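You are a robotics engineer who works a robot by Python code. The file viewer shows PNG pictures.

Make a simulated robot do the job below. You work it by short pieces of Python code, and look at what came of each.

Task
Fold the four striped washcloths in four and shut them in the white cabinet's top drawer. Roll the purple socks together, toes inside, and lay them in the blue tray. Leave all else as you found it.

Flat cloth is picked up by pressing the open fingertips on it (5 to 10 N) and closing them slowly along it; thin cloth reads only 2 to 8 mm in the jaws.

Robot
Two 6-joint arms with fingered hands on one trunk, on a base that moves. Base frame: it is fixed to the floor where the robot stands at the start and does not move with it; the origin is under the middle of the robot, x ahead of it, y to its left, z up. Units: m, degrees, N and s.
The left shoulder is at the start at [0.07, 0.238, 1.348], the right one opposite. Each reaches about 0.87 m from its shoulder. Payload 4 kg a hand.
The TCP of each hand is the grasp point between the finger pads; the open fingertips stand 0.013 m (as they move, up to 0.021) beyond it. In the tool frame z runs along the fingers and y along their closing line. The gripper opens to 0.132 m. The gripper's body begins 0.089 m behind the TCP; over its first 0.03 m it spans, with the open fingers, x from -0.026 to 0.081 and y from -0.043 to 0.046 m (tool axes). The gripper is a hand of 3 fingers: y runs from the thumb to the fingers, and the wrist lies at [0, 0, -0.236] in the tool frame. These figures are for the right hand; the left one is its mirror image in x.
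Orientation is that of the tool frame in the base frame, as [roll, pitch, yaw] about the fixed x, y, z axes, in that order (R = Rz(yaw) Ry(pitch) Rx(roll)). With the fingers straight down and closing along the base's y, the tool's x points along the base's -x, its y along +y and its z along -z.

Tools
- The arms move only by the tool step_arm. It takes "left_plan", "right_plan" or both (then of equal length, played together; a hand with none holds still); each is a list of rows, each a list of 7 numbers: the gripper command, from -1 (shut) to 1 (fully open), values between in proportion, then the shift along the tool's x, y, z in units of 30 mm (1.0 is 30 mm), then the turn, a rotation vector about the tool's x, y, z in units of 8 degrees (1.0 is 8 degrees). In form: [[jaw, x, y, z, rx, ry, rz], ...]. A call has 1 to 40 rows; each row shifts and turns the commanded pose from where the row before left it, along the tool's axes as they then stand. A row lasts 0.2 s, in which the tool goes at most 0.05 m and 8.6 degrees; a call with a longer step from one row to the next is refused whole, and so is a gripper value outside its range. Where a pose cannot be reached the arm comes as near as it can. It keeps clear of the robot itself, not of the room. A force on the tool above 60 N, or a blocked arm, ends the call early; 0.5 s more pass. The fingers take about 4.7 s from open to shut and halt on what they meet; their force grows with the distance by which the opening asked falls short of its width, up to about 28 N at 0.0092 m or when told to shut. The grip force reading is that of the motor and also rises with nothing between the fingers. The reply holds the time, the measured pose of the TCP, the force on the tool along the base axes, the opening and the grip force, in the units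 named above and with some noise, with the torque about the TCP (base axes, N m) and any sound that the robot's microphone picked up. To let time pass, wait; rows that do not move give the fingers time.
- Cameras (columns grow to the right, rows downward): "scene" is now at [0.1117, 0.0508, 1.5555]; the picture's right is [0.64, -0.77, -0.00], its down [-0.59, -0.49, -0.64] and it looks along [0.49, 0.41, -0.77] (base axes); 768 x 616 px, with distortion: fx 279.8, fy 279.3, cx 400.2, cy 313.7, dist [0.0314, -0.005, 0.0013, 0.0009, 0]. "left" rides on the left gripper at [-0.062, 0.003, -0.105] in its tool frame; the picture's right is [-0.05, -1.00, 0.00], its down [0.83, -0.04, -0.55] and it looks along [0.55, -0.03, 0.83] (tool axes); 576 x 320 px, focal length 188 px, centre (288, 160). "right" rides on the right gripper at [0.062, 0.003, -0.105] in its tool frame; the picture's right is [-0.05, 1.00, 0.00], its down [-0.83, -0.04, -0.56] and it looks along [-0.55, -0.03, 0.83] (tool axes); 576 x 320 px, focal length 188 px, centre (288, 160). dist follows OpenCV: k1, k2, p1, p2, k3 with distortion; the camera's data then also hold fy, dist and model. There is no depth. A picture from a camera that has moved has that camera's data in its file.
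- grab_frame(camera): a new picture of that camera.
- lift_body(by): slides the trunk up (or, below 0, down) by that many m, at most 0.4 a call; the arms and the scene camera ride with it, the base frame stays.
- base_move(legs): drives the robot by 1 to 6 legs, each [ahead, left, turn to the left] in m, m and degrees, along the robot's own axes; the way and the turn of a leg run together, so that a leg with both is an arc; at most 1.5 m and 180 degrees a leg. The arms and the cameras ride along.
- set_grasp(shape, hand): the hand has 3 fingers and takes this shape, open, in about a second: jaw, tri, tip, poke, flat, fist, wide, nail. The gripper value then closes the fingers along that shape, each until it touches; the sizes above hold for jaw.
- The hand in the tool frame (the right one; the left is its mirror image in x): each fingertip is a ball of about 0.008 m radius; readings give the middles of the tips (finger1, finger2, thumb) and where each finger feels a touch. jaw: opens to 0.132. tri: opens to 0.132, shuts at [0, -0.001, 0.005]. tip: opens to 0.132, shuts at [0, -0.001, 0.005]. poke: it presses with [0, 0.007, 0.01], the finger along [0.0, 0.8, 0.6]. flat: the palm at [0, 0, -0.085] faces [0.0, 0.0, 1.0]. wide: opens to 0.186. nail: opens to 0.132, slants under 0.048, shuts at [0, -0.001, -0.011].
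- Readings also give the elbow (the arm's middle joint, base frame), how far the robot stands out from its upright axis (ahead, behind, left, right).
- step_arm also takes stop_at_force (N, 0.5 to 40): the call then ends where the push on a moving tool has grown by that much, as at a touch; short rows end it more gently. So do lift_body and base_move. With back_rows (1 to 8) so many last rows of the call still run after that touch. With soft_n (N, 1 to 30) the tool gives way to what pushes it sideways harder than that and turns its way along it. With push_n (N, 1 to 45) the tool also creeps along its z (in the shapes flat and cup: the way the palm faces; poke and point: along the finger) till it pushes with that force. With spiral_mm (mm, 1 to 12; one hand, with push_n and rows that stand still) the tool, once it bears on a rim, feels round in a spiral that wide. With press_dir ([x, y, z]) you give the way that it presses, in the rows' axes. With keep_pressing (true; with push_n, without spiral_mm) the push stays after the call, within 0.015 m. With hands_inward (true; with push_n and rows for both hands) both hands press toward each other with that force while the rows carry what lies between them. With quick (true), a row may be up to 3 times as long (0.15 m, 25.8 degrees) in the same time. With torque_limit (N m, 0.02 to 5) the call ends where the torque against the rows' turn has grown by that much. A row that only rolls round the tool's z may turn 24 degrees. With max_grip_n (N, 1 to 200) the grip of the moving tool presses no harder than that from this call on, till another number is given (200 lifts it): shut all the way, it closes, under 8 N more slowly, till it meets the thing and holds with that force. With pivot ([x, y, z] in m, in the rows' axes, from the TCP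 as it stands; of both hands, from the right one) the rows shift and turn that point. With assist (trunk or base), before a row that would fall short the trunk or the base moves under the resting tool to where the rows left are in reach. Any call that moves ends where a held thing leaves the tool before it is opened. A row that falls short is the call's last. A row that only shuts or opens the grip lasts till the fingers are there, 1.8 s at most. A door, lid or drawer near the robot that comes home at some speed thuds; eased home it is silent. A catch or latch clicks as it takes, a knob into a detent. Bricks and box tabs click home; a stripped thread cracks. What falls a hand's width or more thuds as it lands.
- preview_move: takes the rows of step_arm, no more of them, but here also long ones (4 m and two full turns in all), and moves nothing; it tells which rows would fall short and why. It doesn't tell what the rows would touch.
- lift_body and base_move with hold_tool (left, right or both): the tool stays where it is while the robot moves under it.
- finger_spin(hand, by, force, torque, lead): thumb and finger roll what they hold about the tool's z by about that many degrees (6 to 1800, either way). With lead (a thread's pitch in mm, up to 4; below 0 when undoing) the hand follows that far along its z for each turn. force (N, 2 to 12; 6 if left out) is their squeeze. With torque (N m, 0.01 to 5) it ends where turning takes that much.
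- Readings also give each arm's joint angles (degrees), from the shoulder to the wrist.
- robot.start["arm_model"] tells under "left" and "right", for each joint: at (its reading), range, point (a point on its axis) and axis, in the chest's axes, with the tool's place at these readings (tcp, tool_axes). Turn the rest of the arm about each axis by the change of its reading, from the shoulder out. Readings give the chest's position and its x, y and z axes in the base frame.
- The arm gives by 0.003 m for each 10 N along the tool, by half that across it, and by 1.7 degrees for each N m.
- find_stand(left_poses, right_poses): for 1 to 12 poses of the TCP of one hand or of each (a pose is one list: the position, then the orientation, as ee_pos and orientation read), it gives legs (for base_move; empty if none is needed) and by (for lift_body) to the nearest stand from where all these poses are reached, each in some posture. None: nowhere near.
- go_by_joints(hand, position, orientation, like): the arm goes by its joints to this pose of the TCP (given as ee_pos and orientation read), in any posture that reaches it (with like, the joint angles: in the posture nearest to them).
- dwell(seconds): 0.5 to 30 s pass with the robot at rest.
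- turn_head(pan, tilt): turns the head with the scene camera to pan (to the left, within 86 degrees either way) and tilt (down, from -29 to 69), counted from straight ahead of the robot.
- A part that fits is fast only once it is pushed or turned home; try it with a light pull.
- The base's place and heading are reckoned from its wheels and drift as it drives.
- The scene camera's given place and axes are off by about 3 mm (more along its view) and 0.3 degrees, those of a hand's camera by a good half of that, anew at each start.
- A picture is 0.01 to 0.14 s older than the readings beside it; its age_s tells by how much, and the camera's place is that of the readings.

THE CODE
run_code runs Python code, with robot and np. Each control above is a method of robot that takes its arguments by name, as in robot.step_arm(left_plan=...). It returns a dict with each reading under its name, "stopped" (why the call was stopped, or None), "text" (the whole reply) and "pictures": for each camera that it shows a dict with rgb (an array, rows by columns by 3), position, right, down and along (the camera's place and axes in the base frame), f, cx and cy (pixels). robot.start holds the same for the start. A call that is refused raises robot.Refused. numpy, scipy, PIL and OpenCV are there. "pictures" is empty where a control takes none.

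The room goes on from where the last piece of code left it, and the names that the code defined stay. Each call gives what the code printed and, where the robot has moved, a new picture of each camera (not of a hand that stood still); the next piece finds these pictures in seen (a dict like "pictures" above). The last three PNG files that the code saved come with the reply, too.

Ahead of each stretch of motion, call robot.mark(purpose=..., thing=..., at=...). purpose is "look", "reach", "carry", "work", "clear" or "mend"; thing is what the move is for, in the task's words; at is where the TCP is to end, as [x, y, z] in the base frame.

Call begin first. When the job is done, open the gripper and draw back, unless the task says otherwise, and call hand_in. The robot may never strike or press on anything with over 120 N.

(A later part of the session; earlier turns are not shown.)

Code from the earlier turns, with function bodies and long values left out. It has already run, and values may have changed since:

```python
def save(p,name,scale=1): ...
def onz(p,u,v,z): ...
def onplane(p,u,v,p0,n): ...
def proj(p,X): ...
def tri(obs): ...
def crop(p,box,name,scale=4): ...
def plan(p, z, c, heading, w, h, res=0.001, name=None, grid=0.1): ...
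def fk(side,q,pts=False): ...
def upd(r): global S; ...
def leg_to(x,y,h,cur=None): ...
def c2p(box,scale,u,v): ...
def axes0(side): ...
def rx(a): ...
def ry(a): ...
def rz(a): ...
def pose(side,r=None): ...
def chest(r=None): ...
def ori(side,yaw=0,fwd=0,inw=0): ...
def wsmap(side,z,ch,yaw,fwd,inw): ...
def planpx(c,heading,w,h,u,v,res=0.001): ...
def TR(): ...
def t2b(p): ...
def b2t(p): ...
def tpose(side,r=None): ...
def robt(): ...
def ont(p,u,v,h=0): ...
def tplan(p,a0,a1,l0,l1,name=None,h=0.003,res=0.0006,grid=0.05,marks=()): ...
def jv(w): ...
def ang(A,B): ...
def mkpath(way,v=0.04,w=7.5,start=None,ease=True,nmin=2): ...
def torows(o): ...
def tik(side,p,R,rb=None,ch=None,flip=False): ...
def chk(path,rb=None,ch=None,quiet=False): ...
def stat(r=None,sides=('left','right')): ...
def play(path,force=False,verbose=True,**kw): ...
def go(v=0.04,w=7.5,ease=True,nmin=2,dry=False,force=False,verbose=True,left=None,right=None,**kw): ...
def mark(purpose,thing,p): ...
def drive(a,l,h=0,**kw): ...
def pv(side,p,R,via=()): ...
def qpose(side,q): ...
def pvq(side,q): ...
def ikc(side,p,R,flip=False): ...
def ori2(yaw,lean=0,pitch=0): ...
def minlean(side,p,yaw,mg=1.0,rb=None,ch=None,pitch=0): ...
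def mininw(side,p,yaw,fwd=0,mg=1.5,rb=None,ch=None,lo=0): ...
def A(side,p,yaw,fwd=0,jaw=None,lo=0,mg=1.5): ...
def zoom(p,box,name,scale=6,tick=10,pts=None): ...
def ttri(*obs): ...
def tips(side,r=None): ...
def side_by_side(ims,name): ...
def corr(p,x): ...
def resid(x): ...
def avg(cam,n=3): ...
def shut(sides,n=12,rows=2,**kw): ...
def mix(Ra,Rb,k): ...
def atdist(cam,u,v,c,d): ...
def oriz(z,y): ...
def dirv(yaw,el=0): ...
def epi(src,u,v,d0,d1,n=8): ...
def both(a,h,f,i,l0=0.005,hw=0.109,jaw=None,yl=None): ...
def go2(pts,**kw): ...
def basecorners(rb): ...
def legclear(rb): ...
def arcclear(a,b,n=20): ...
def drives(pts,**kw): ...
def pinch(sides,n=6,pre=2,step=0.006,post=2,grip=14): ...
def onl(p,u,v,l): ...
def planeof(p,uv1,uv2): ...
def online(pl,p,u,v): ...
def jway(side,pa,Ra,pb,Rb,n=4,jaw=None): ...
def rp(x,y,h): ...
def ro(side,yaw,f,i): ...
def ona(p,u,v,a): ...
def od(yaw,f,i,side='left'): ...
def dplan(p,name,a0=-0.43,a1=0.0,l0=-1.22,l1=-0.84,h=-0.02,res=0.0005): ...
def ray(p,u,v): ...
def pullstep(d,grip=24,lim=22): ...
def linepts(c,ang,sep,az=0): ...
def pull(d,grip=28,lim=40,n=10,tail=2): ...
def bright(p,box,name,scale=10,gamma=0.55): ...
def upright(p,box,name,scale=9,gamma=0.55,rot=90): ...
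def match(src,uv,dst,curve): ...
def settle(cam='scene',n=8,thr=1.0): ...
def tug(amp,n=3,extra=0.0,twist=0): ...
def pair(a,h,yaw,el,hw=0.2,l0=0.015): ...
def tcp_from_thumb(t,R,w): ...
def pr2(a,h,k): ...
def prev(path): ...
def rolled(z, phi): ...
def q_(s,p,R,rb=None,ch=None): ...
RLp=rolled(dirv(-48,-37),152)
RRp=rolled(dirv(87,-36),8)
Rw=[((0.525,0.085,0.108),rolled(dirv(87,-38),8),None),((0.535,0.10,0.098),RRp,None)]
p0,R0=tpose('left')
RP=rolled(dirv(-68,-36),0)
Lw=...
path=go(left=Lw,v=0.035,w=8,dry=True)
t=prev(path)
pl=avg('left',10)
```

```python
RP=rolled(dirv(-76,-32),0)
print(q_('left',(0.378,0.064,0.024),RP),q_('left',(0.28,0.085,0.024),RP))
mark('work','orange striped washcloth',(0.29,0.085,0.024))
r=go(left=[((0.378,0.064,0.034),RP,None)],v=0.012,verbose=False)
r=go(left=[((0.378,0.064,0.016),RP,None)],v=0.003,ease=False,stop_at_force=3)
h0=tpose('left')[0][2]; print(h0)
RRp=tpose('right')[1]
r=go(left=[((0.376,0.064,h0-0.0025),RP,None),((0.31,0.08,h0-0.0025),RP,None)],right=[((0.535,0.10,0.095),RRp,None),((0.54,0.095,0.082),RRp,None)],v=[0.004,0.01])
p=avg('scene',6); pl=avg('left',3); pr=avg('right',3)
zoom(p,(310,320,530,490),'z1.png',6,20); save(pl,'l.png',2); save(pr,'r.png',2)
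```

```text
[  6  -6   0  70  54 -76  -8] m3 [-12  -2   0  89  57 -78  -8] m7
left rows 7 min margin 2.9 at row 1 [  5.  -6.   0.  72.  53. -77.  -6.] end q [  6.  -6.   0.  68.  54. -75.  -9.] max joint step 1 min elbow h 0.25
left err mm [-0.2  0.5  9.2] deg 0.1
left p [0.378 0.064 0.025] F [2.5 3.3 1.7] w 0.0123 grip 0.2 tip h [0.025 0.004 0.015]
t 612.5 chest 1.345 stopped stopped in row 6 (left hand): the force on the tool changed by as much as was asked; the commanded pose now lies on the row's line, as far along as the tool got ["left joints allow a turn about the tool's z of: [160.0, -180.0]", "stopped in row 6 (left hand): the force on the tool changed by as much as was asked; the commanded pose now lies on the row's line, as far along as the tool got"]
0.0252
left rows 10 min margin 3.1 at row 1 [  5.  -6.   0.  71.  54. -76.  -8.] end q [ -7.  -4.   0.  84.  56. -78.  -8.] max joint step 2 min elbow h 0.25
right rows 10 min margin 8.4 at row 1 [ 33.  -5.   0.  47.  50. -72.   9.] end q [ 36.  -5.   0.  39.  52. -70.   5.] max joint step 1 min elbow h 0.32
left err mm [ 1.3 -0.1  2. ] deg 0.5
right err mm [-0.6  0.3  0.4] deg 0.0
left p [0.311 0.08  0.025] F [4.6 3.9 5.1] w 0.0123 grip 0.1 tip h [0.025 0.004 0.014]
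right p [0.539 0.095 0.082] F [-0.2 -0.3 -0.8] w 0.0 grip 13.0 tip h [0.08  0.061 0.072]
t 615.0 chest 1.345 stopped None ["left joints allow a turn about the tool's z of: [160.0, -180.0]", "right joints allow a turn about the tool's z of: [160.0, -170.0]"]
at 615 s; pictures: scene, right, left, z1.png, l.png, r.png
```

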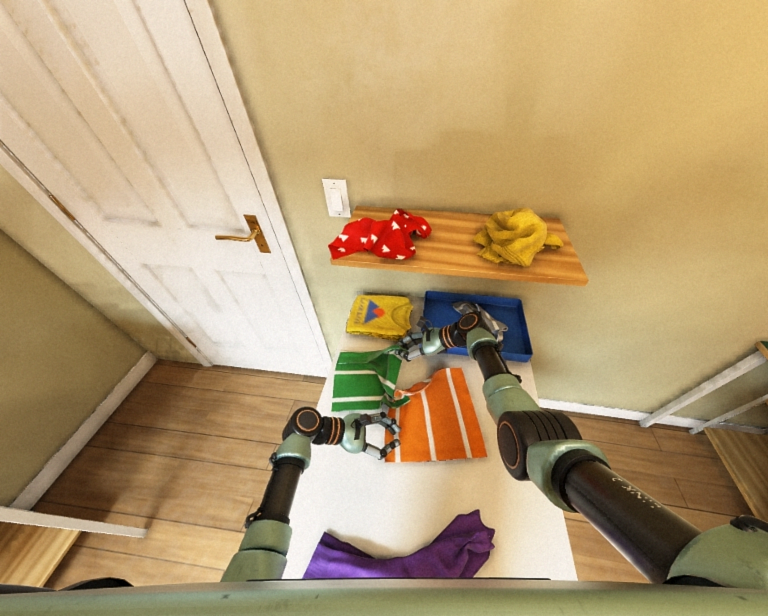

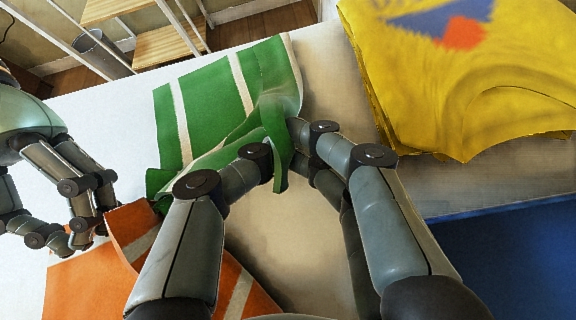

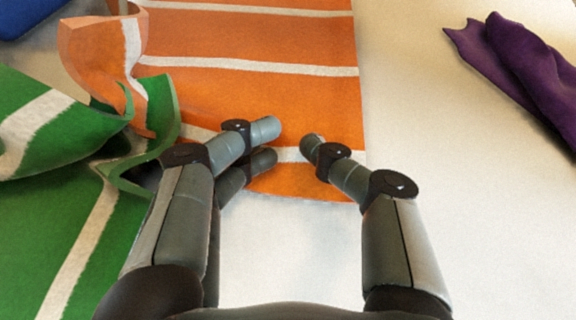

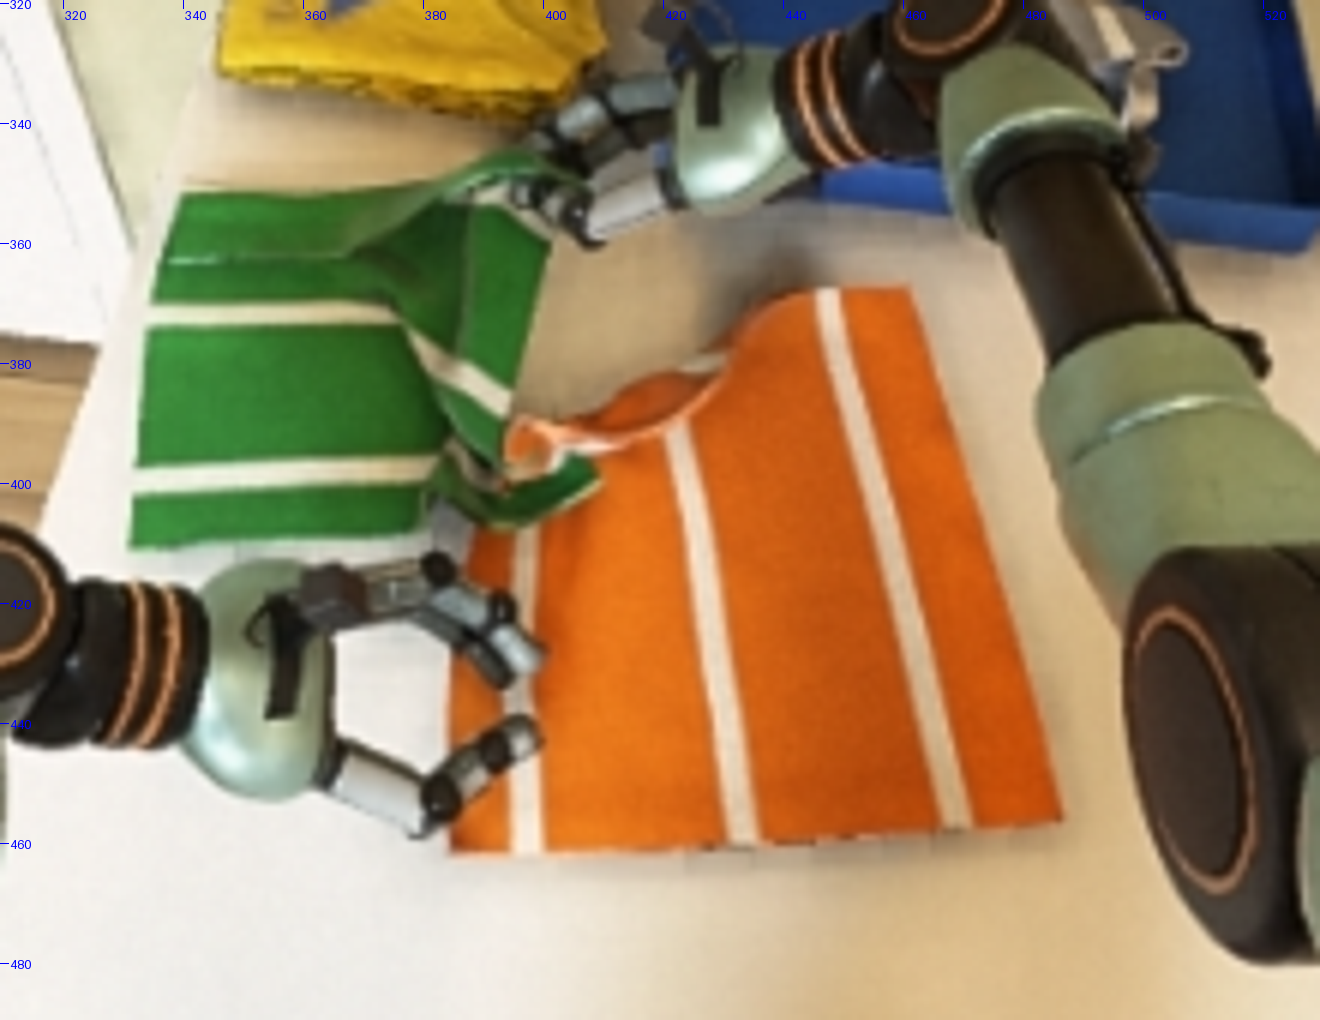

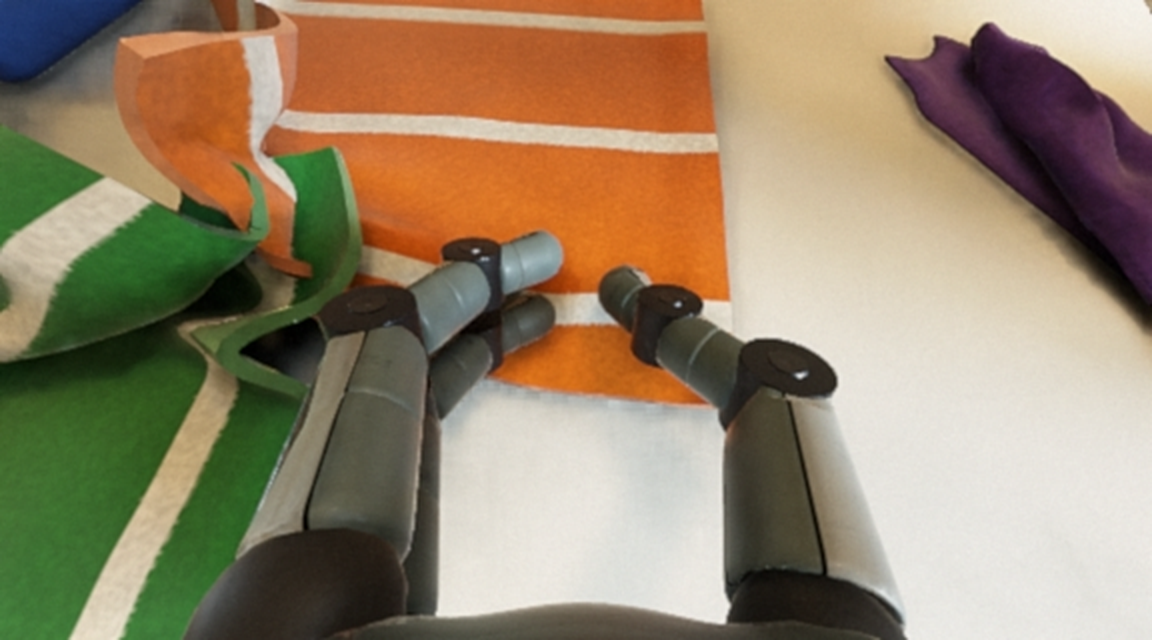

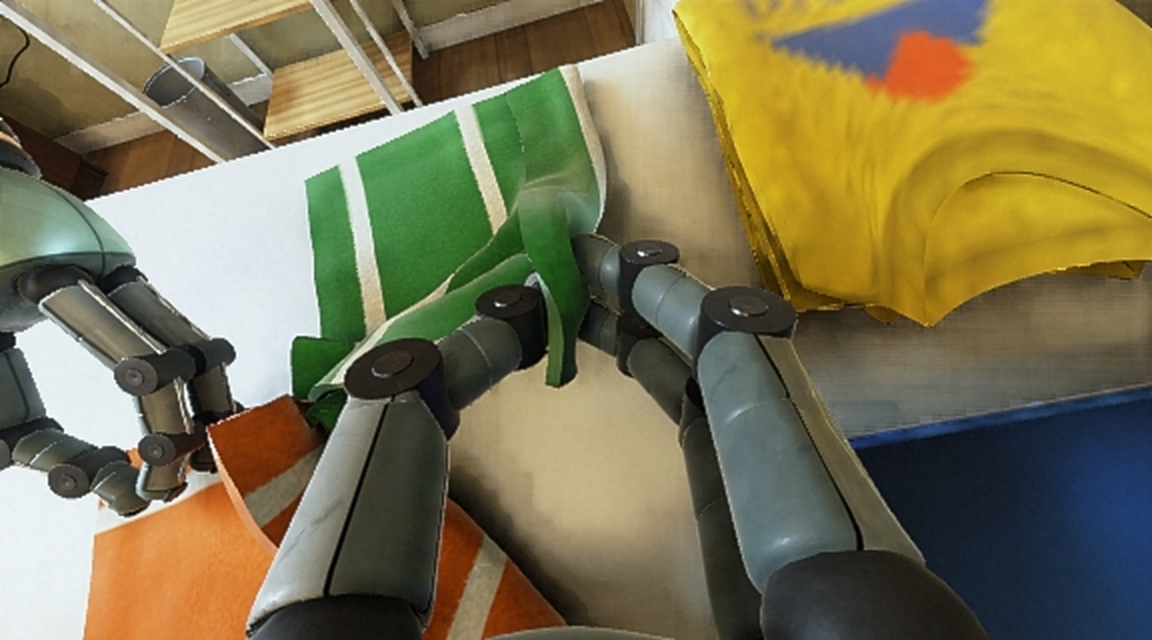

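```python
r=go(left=[((0.272,0.078,h0-0.003),RP,None)],right=[((0.545,0.088,0.07),RRp,None)],v=0.005,ease=False)
p=avg('scene',6); pl=avg('left',5); pr=avg('right',3)
zoom(p,(310,320,530,490),'z1.png',6,20); save(pl,'l.png',2); save(pr,'r.png',2)
```

```text
left rows 8 min margin 5.6 at row 1 [ -7.  -4.   0.  85.  56. -78.  -8.] end q [-13.  -3.   0.  90.  56. -78.  -8.] max joint step 1 min elbow h 0.25
right rows 8 min margin 10.0 at row 1 [ 36.  -5.   0.  39.  53. -70.   5.] end q [ 39.  -4.   0.  31.  55. -68.   0.] max joint step 1 min elbow h 0.33
left err mm [1.5 0.8 2.2] deg 0.4
right err mm [ 0.5 -0.7  0.2] deg 0.0
left p [0.273 0.079 0.024] F [5.8 3.9 9.2] w 0.0123 grip 0.2 tip h [0.024 0.004 0.014]
right p [0.546 0.087 0.07 ] F [-0.8 -0.3 -0.9] w 0.0 grip 12.7 tip h [0.067 0.048 0.06 ]
t 617.1 chest 1.345 stopped None ["left joints allow a turn about the tool's z of: [160.0, -180.0]", "right joints allow a turn about the tool's z of: [170.0, -170.0]"]
at 617 s; pictures: scene, right, left, z1.png, l.png, r.png
```

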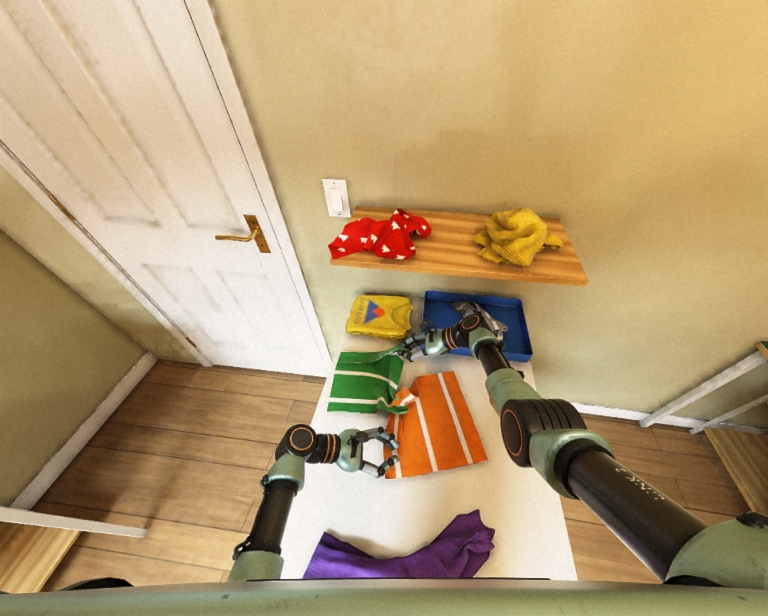

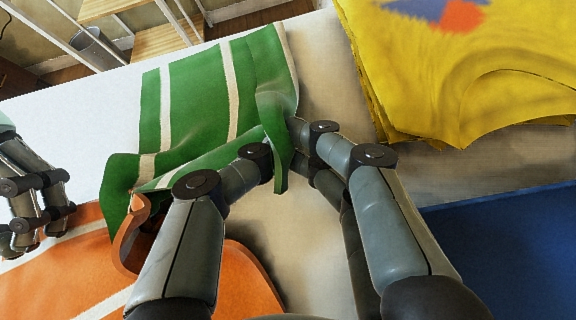

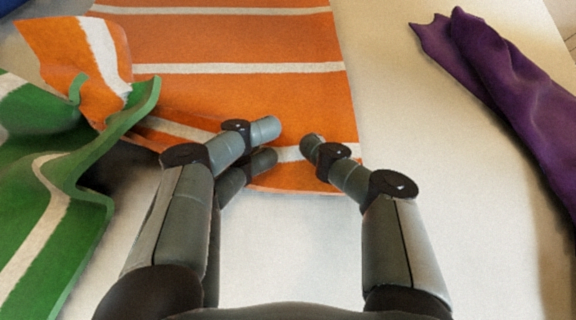

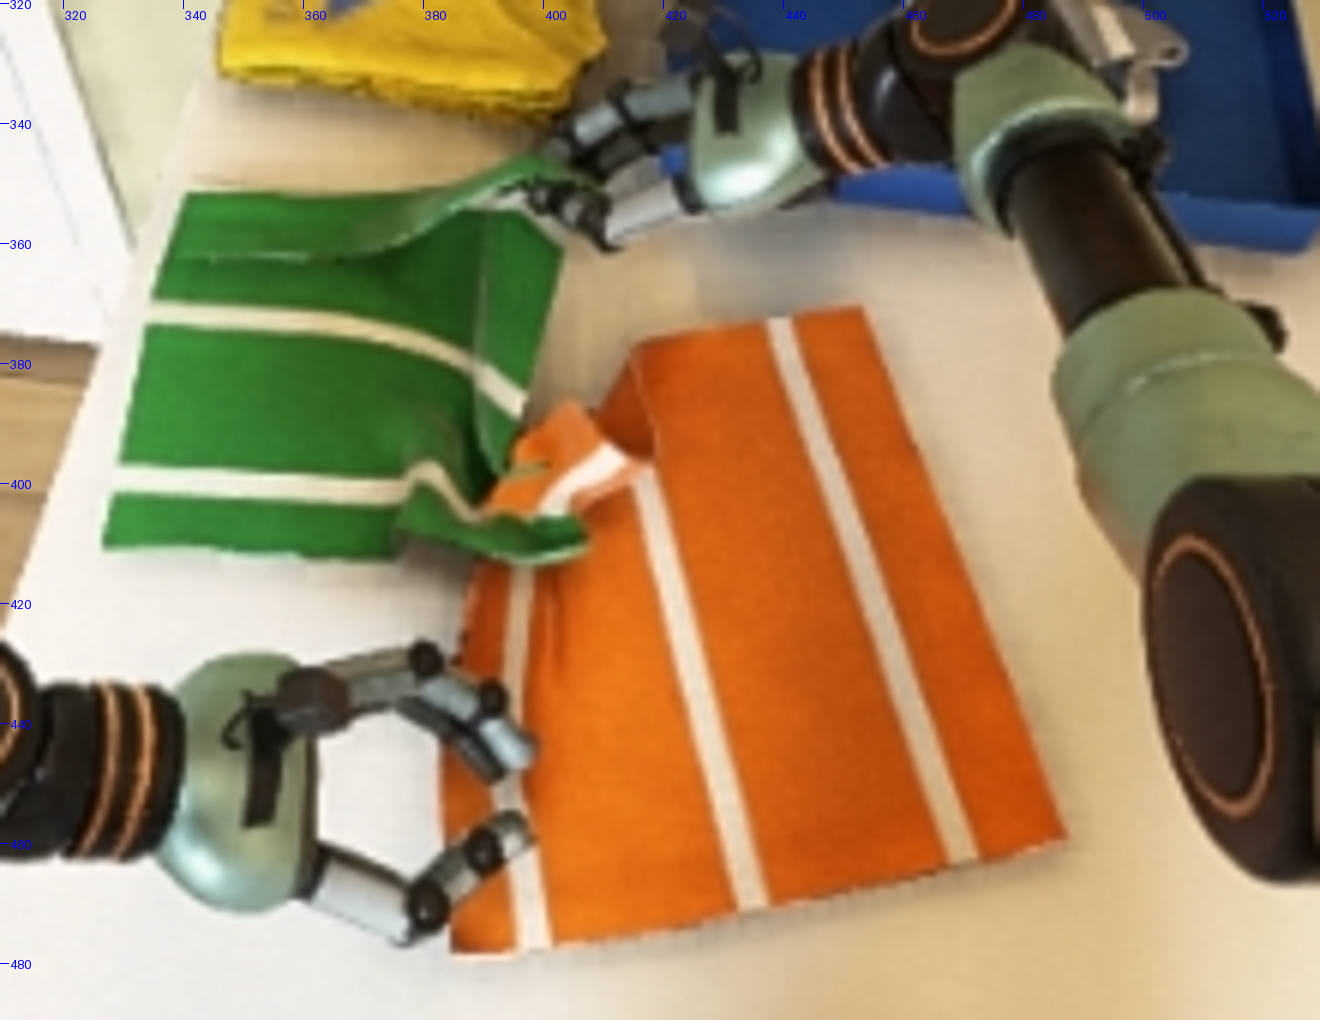

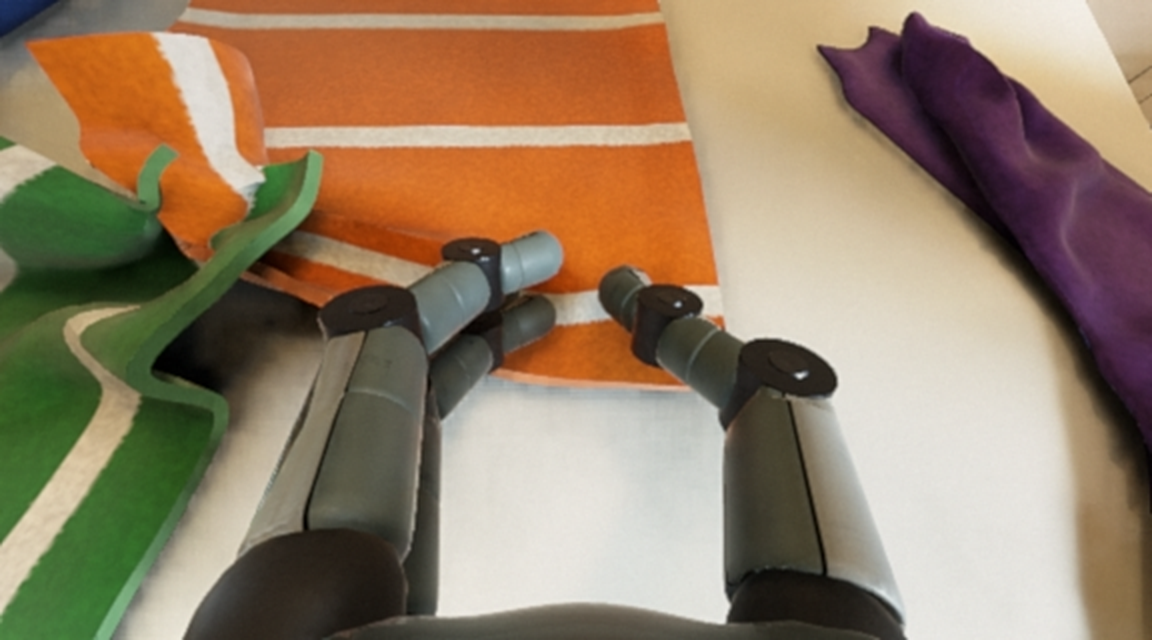

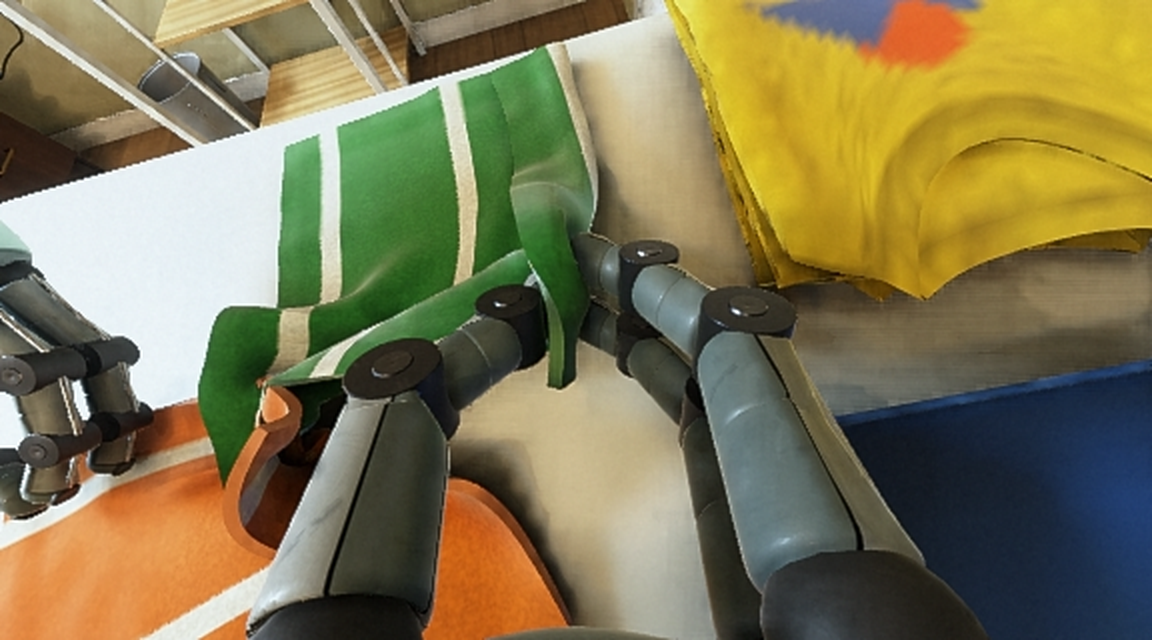

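```python
pl=avg('left',12); pr=avg('right',8); p=avg('scene',12)
upright(pl,(0,0,200,220),'z2.png',6,0.6,0)
upright(pr,(80,140,260,320),'z3.png',6,0.6,0)
zoom(p,(365,365,435,425),'z1.png',16,10)
print('O1',ttri((p,405,386),(pl,14,22)))
print('X1',ttri((p,401,397),(pl,85,75)))
print('P4',ttri((p,407.5,410),(pl,158,77)))
print('X2',ttri((p,402,404.5),(pl,130,88)))
```

```text
O1 (array([0.434, 0.068, 0.063]), array([0.2, 1.6]))
X1 (array([0.41 , 0.075, 0.04 ]), array([0.2, 1.4]))
P4 (array([0.381, 0.053, 0.029]), array([0.4, 1.5]))
X2 (array([0.393, 0.069, 0.029]), array([0.7, 3.4]))
at 617 s; pictures: z2.png, z3.png, z1.png
```

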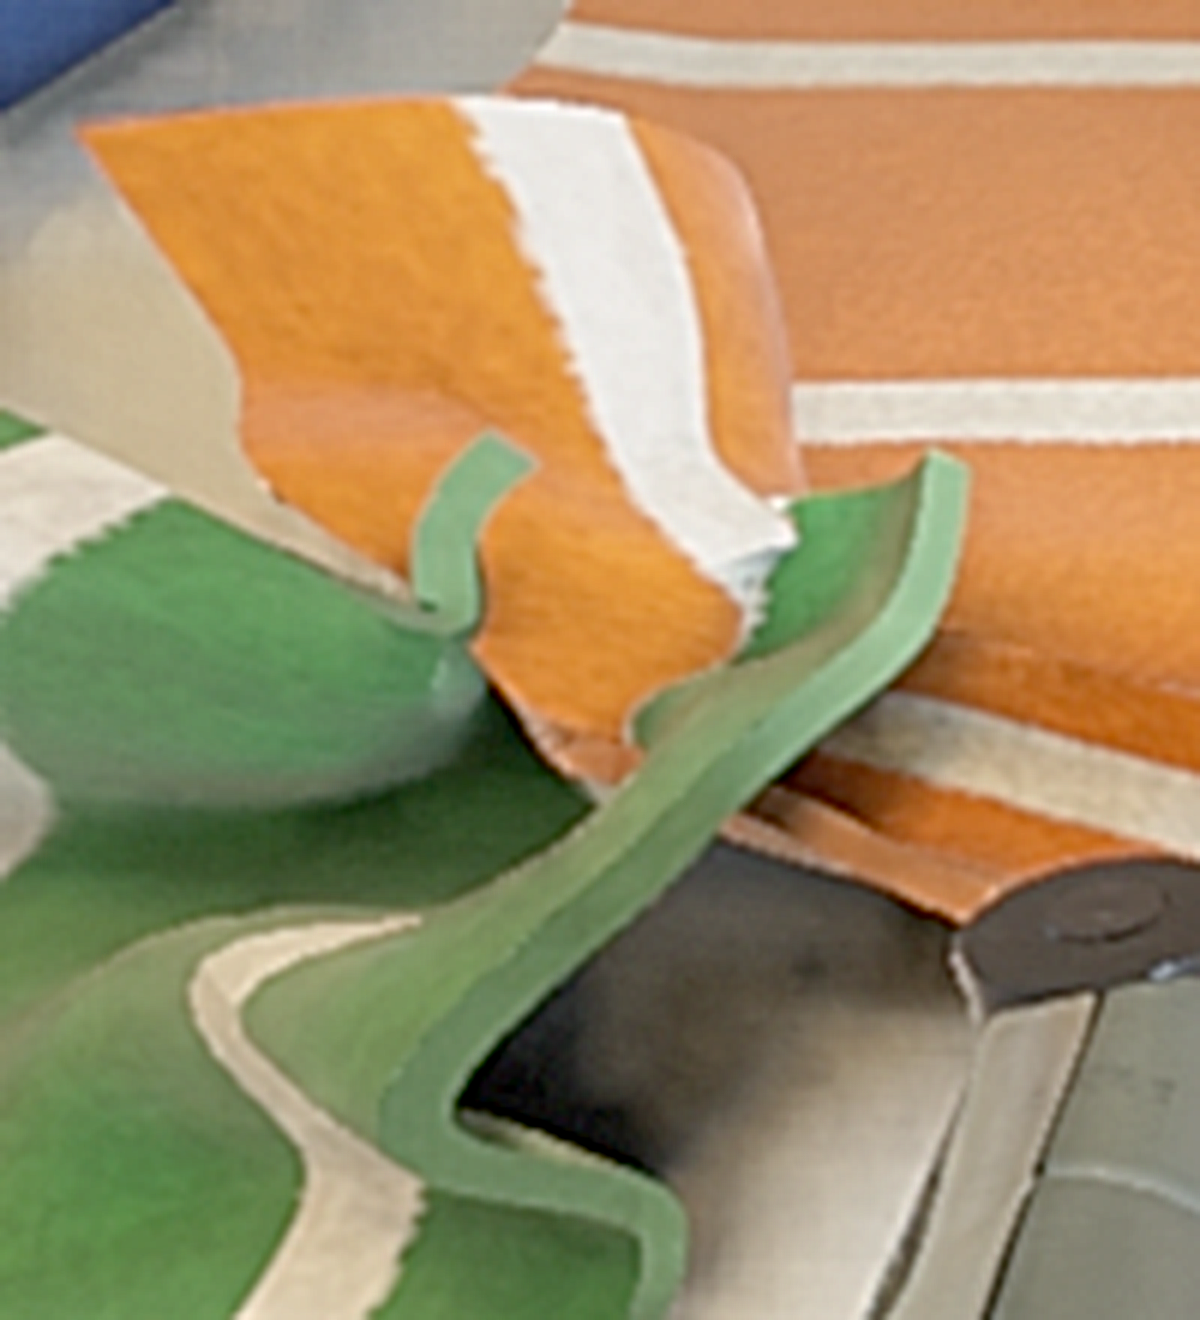

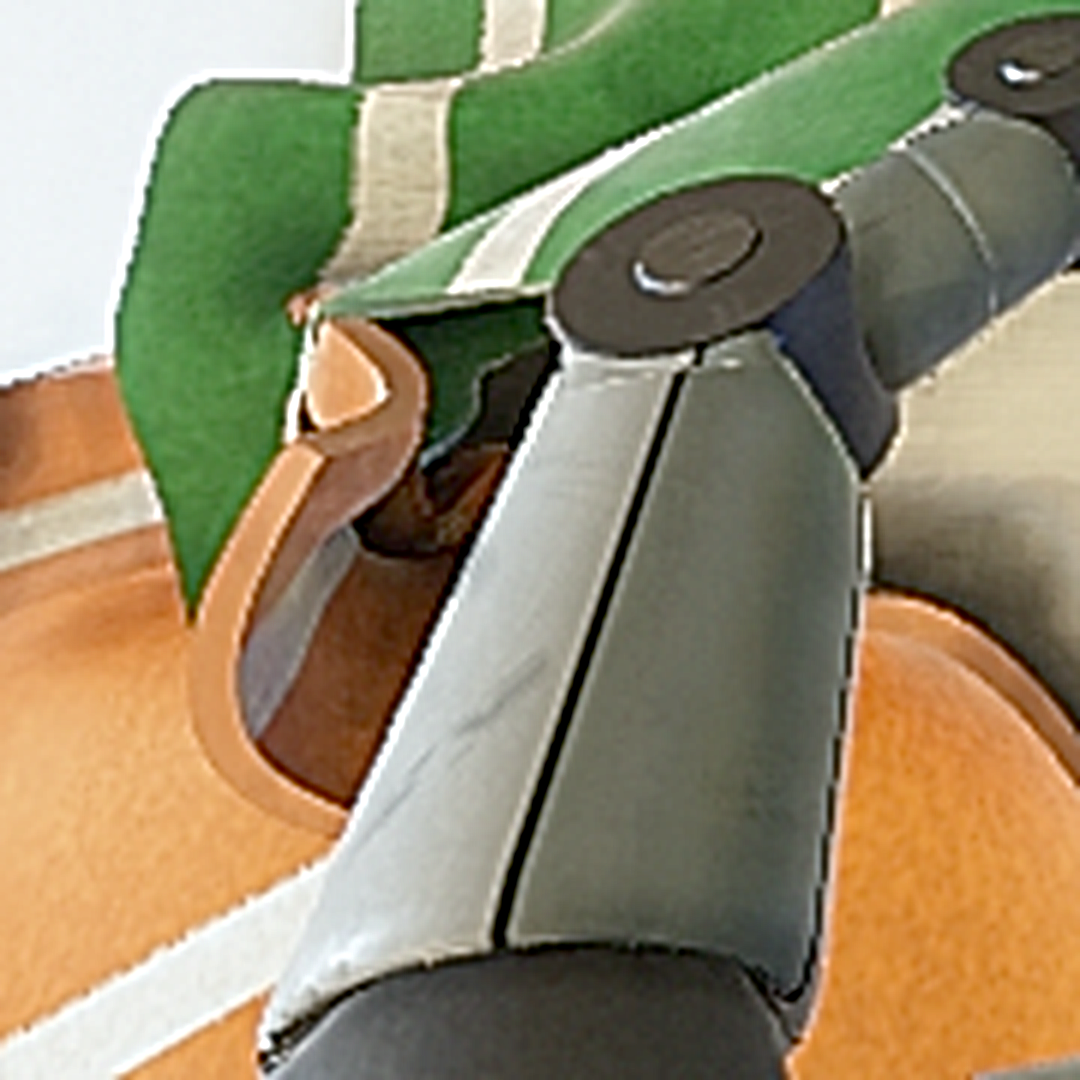

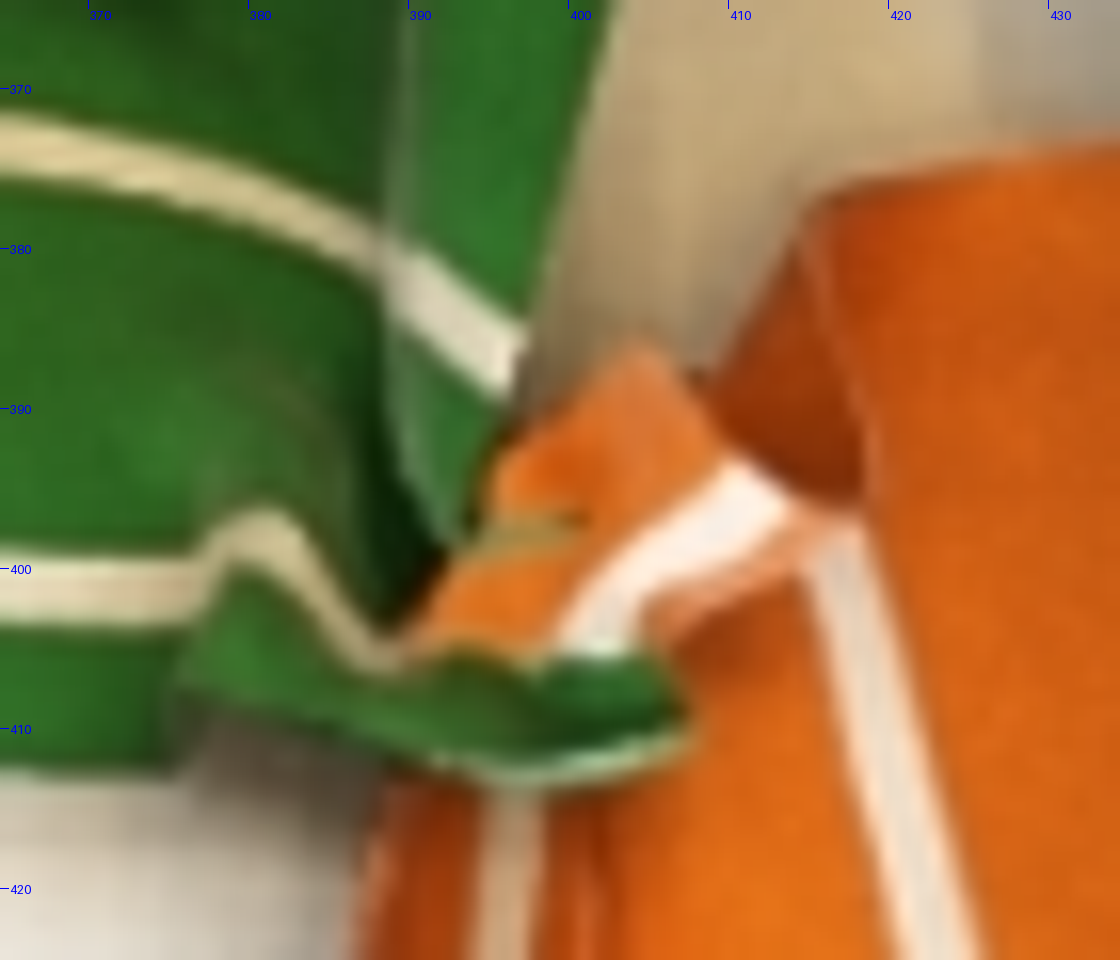

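```python
Rw=[((0.505,0.09,0.13),rolled(dirv(88,-37),6),None),((0.445,0.075,0.175),rolled(dirv(90,-38),2),None),((0.44,0.045,0.17),rolled(dirv(90,-39),2),None)]
path=go(right=Rw,v=0.016,dry=True); t=prev(path); print(t)
if 'every row is in reach' in t:
    mark('work','green striped washcloth',Rw[-1][0])
    r=play(path); stat()
    p=avg('scene',8); pl=avg('left',5); pr=avg('right',3)
    zoom(p,(320,330,470,450),'z1.png',8,10); save(pl,'l.png',2); save(pr,'r.png',2)
```

```text
right rows 14 min margin 2.0 at row 10 [ 16.  -8.   0.  87.  44. -92.  19.] end q [ 13.  -3.   0.  92.  47. -94.  19.] max joint step 7 min elbow h 0.26
every row is in reach
right fingertips at the last pose, as now bent (base frame): [[-0.657, 1.107, 0.953], [-0.643, 1.106, 0.934], [-0.648, 1.094, 0.945]]
right rows 14 min margin 2.0 at row 10 [ 16.  -8.   0.  87.  44. -92.  19.] end q [ 13.  -3.   0.  92.  47. -94.  19.] max joint step 7 min elbow h 0.26
right err mm [-0.3  0.8  0.2] deg 0.1
right p [0.44  0.046 0.17 ] F [ 0.1 -0.  -1. ] w 0.0 grip 13.2 tip h [0.167 0.149 0.159]
t 620.5 chest 1.345 stopped None ["right joints allow a turn about the tool's z of: [150.0, -190.0]"]
left p [0.272 0.079 0.024] F [ 2.3  3.  10.9] w 0.0118 grip 0.1 tip h [0.024 0.003 0.013]
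right p [0.44  0.046 0.17 ] F [ 0.1 -0.  -1. ] w 0.0 grip 13.2 tip h [0.167 0.149 0.159]
t 620.5 chest 1.345 stopped None ["right joints allow a turn about the tool's z of: [150.0, -190.0]"]
at 621 s; pictures: scene, right, z1.png, l.png, r.png
```

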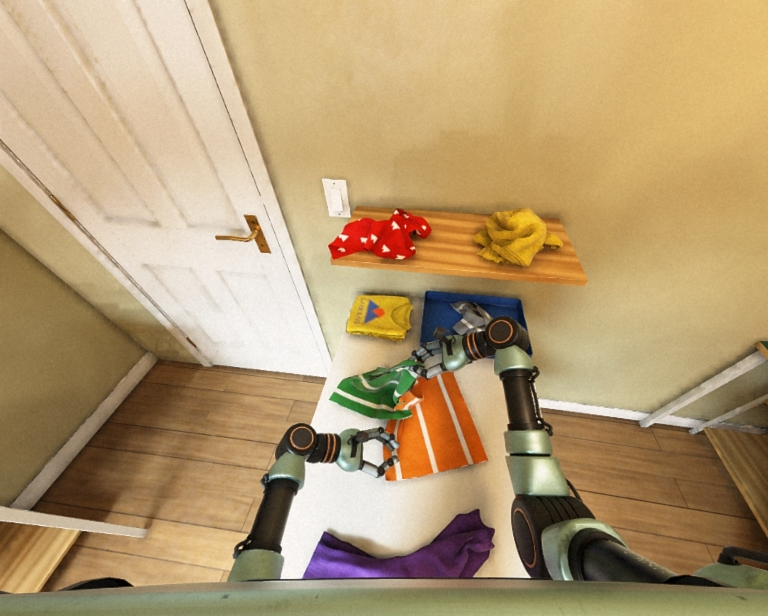

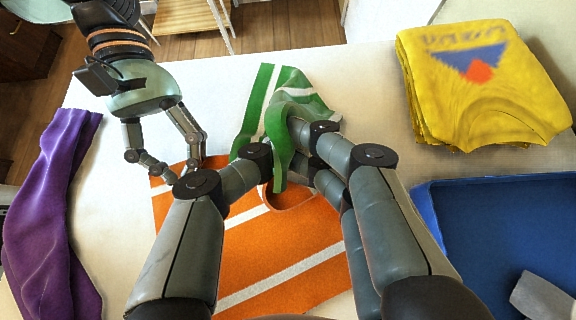

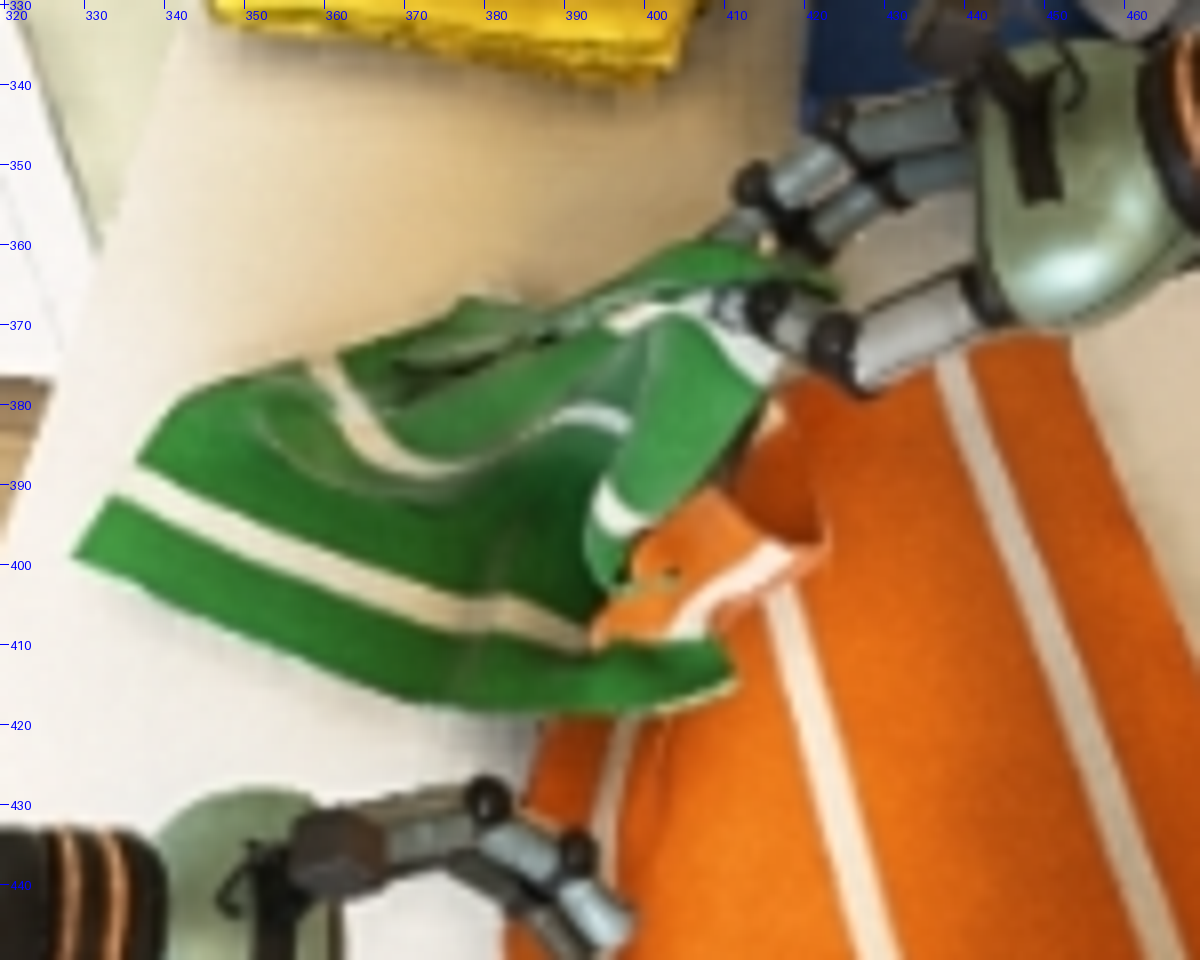

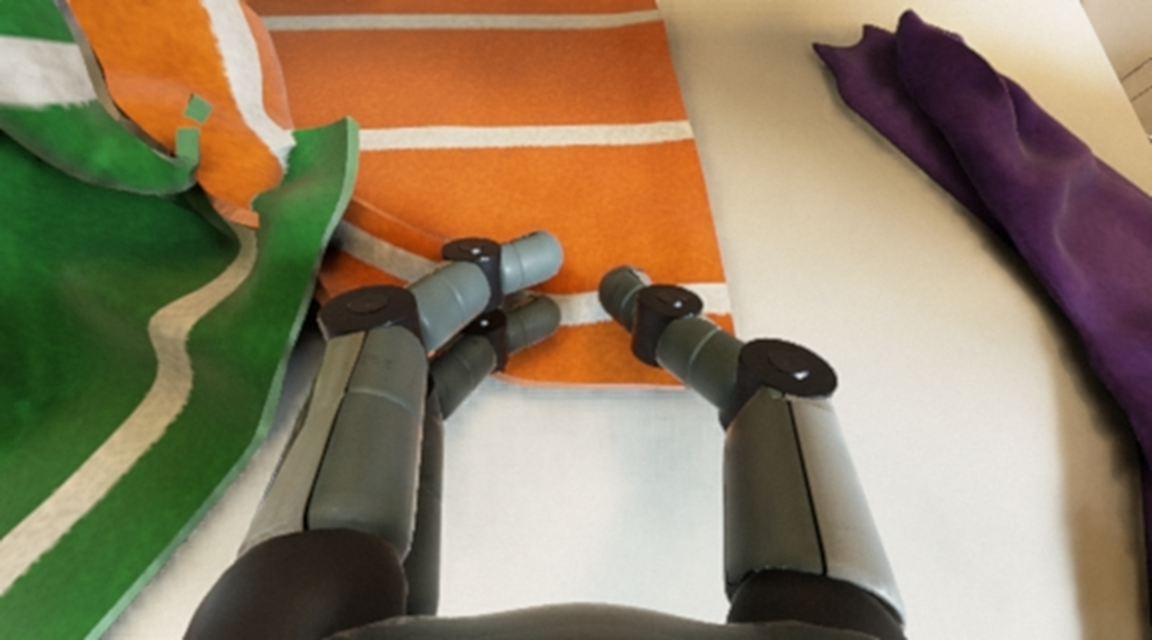

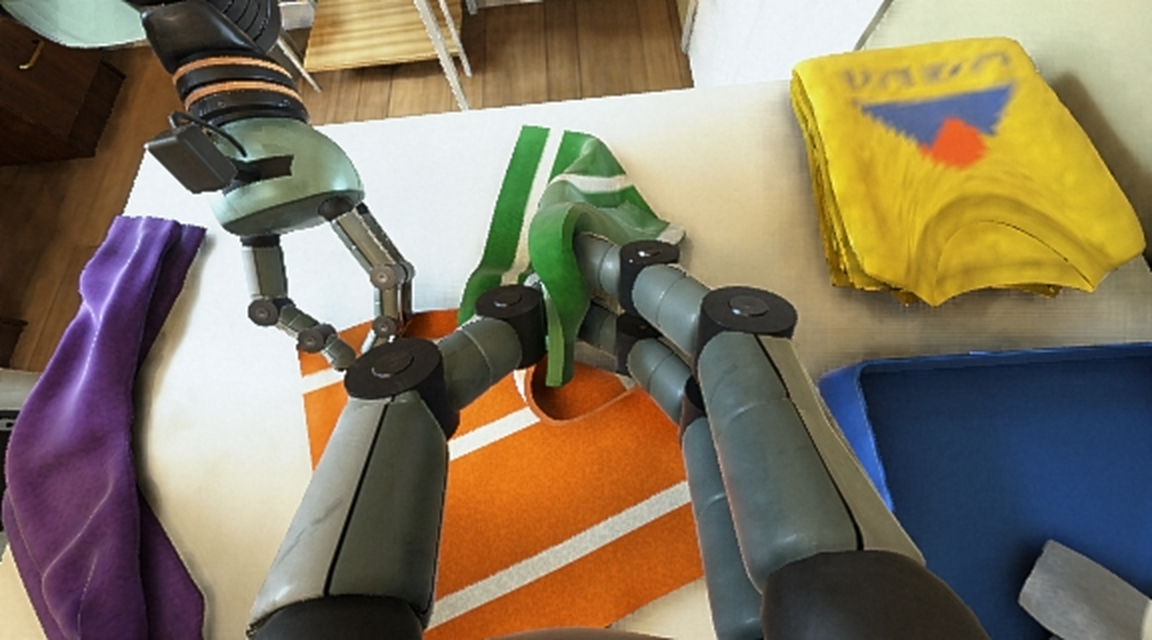

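```python
pr=avg('right',10); p=avg('scene',16)
upright(pr,(220,45,370,175),'z3.png',8,0.8,0)
zoom(p,(335,352,425,412),'z1.png',14,10)
print('P3',ttri((p,328.5,399),(pr,262,63)))
print('foldend',ttri((p,383,365.5),(pr,342,116)))
```

```text
P3 (array([0.392, 0.284, 0.007]), array([0., 0.]))
foldend (array([0.515, 0.147, 0.026]), array([1.1, 2.3]))
at 621 s; pictures: z3.png, z1.png
```

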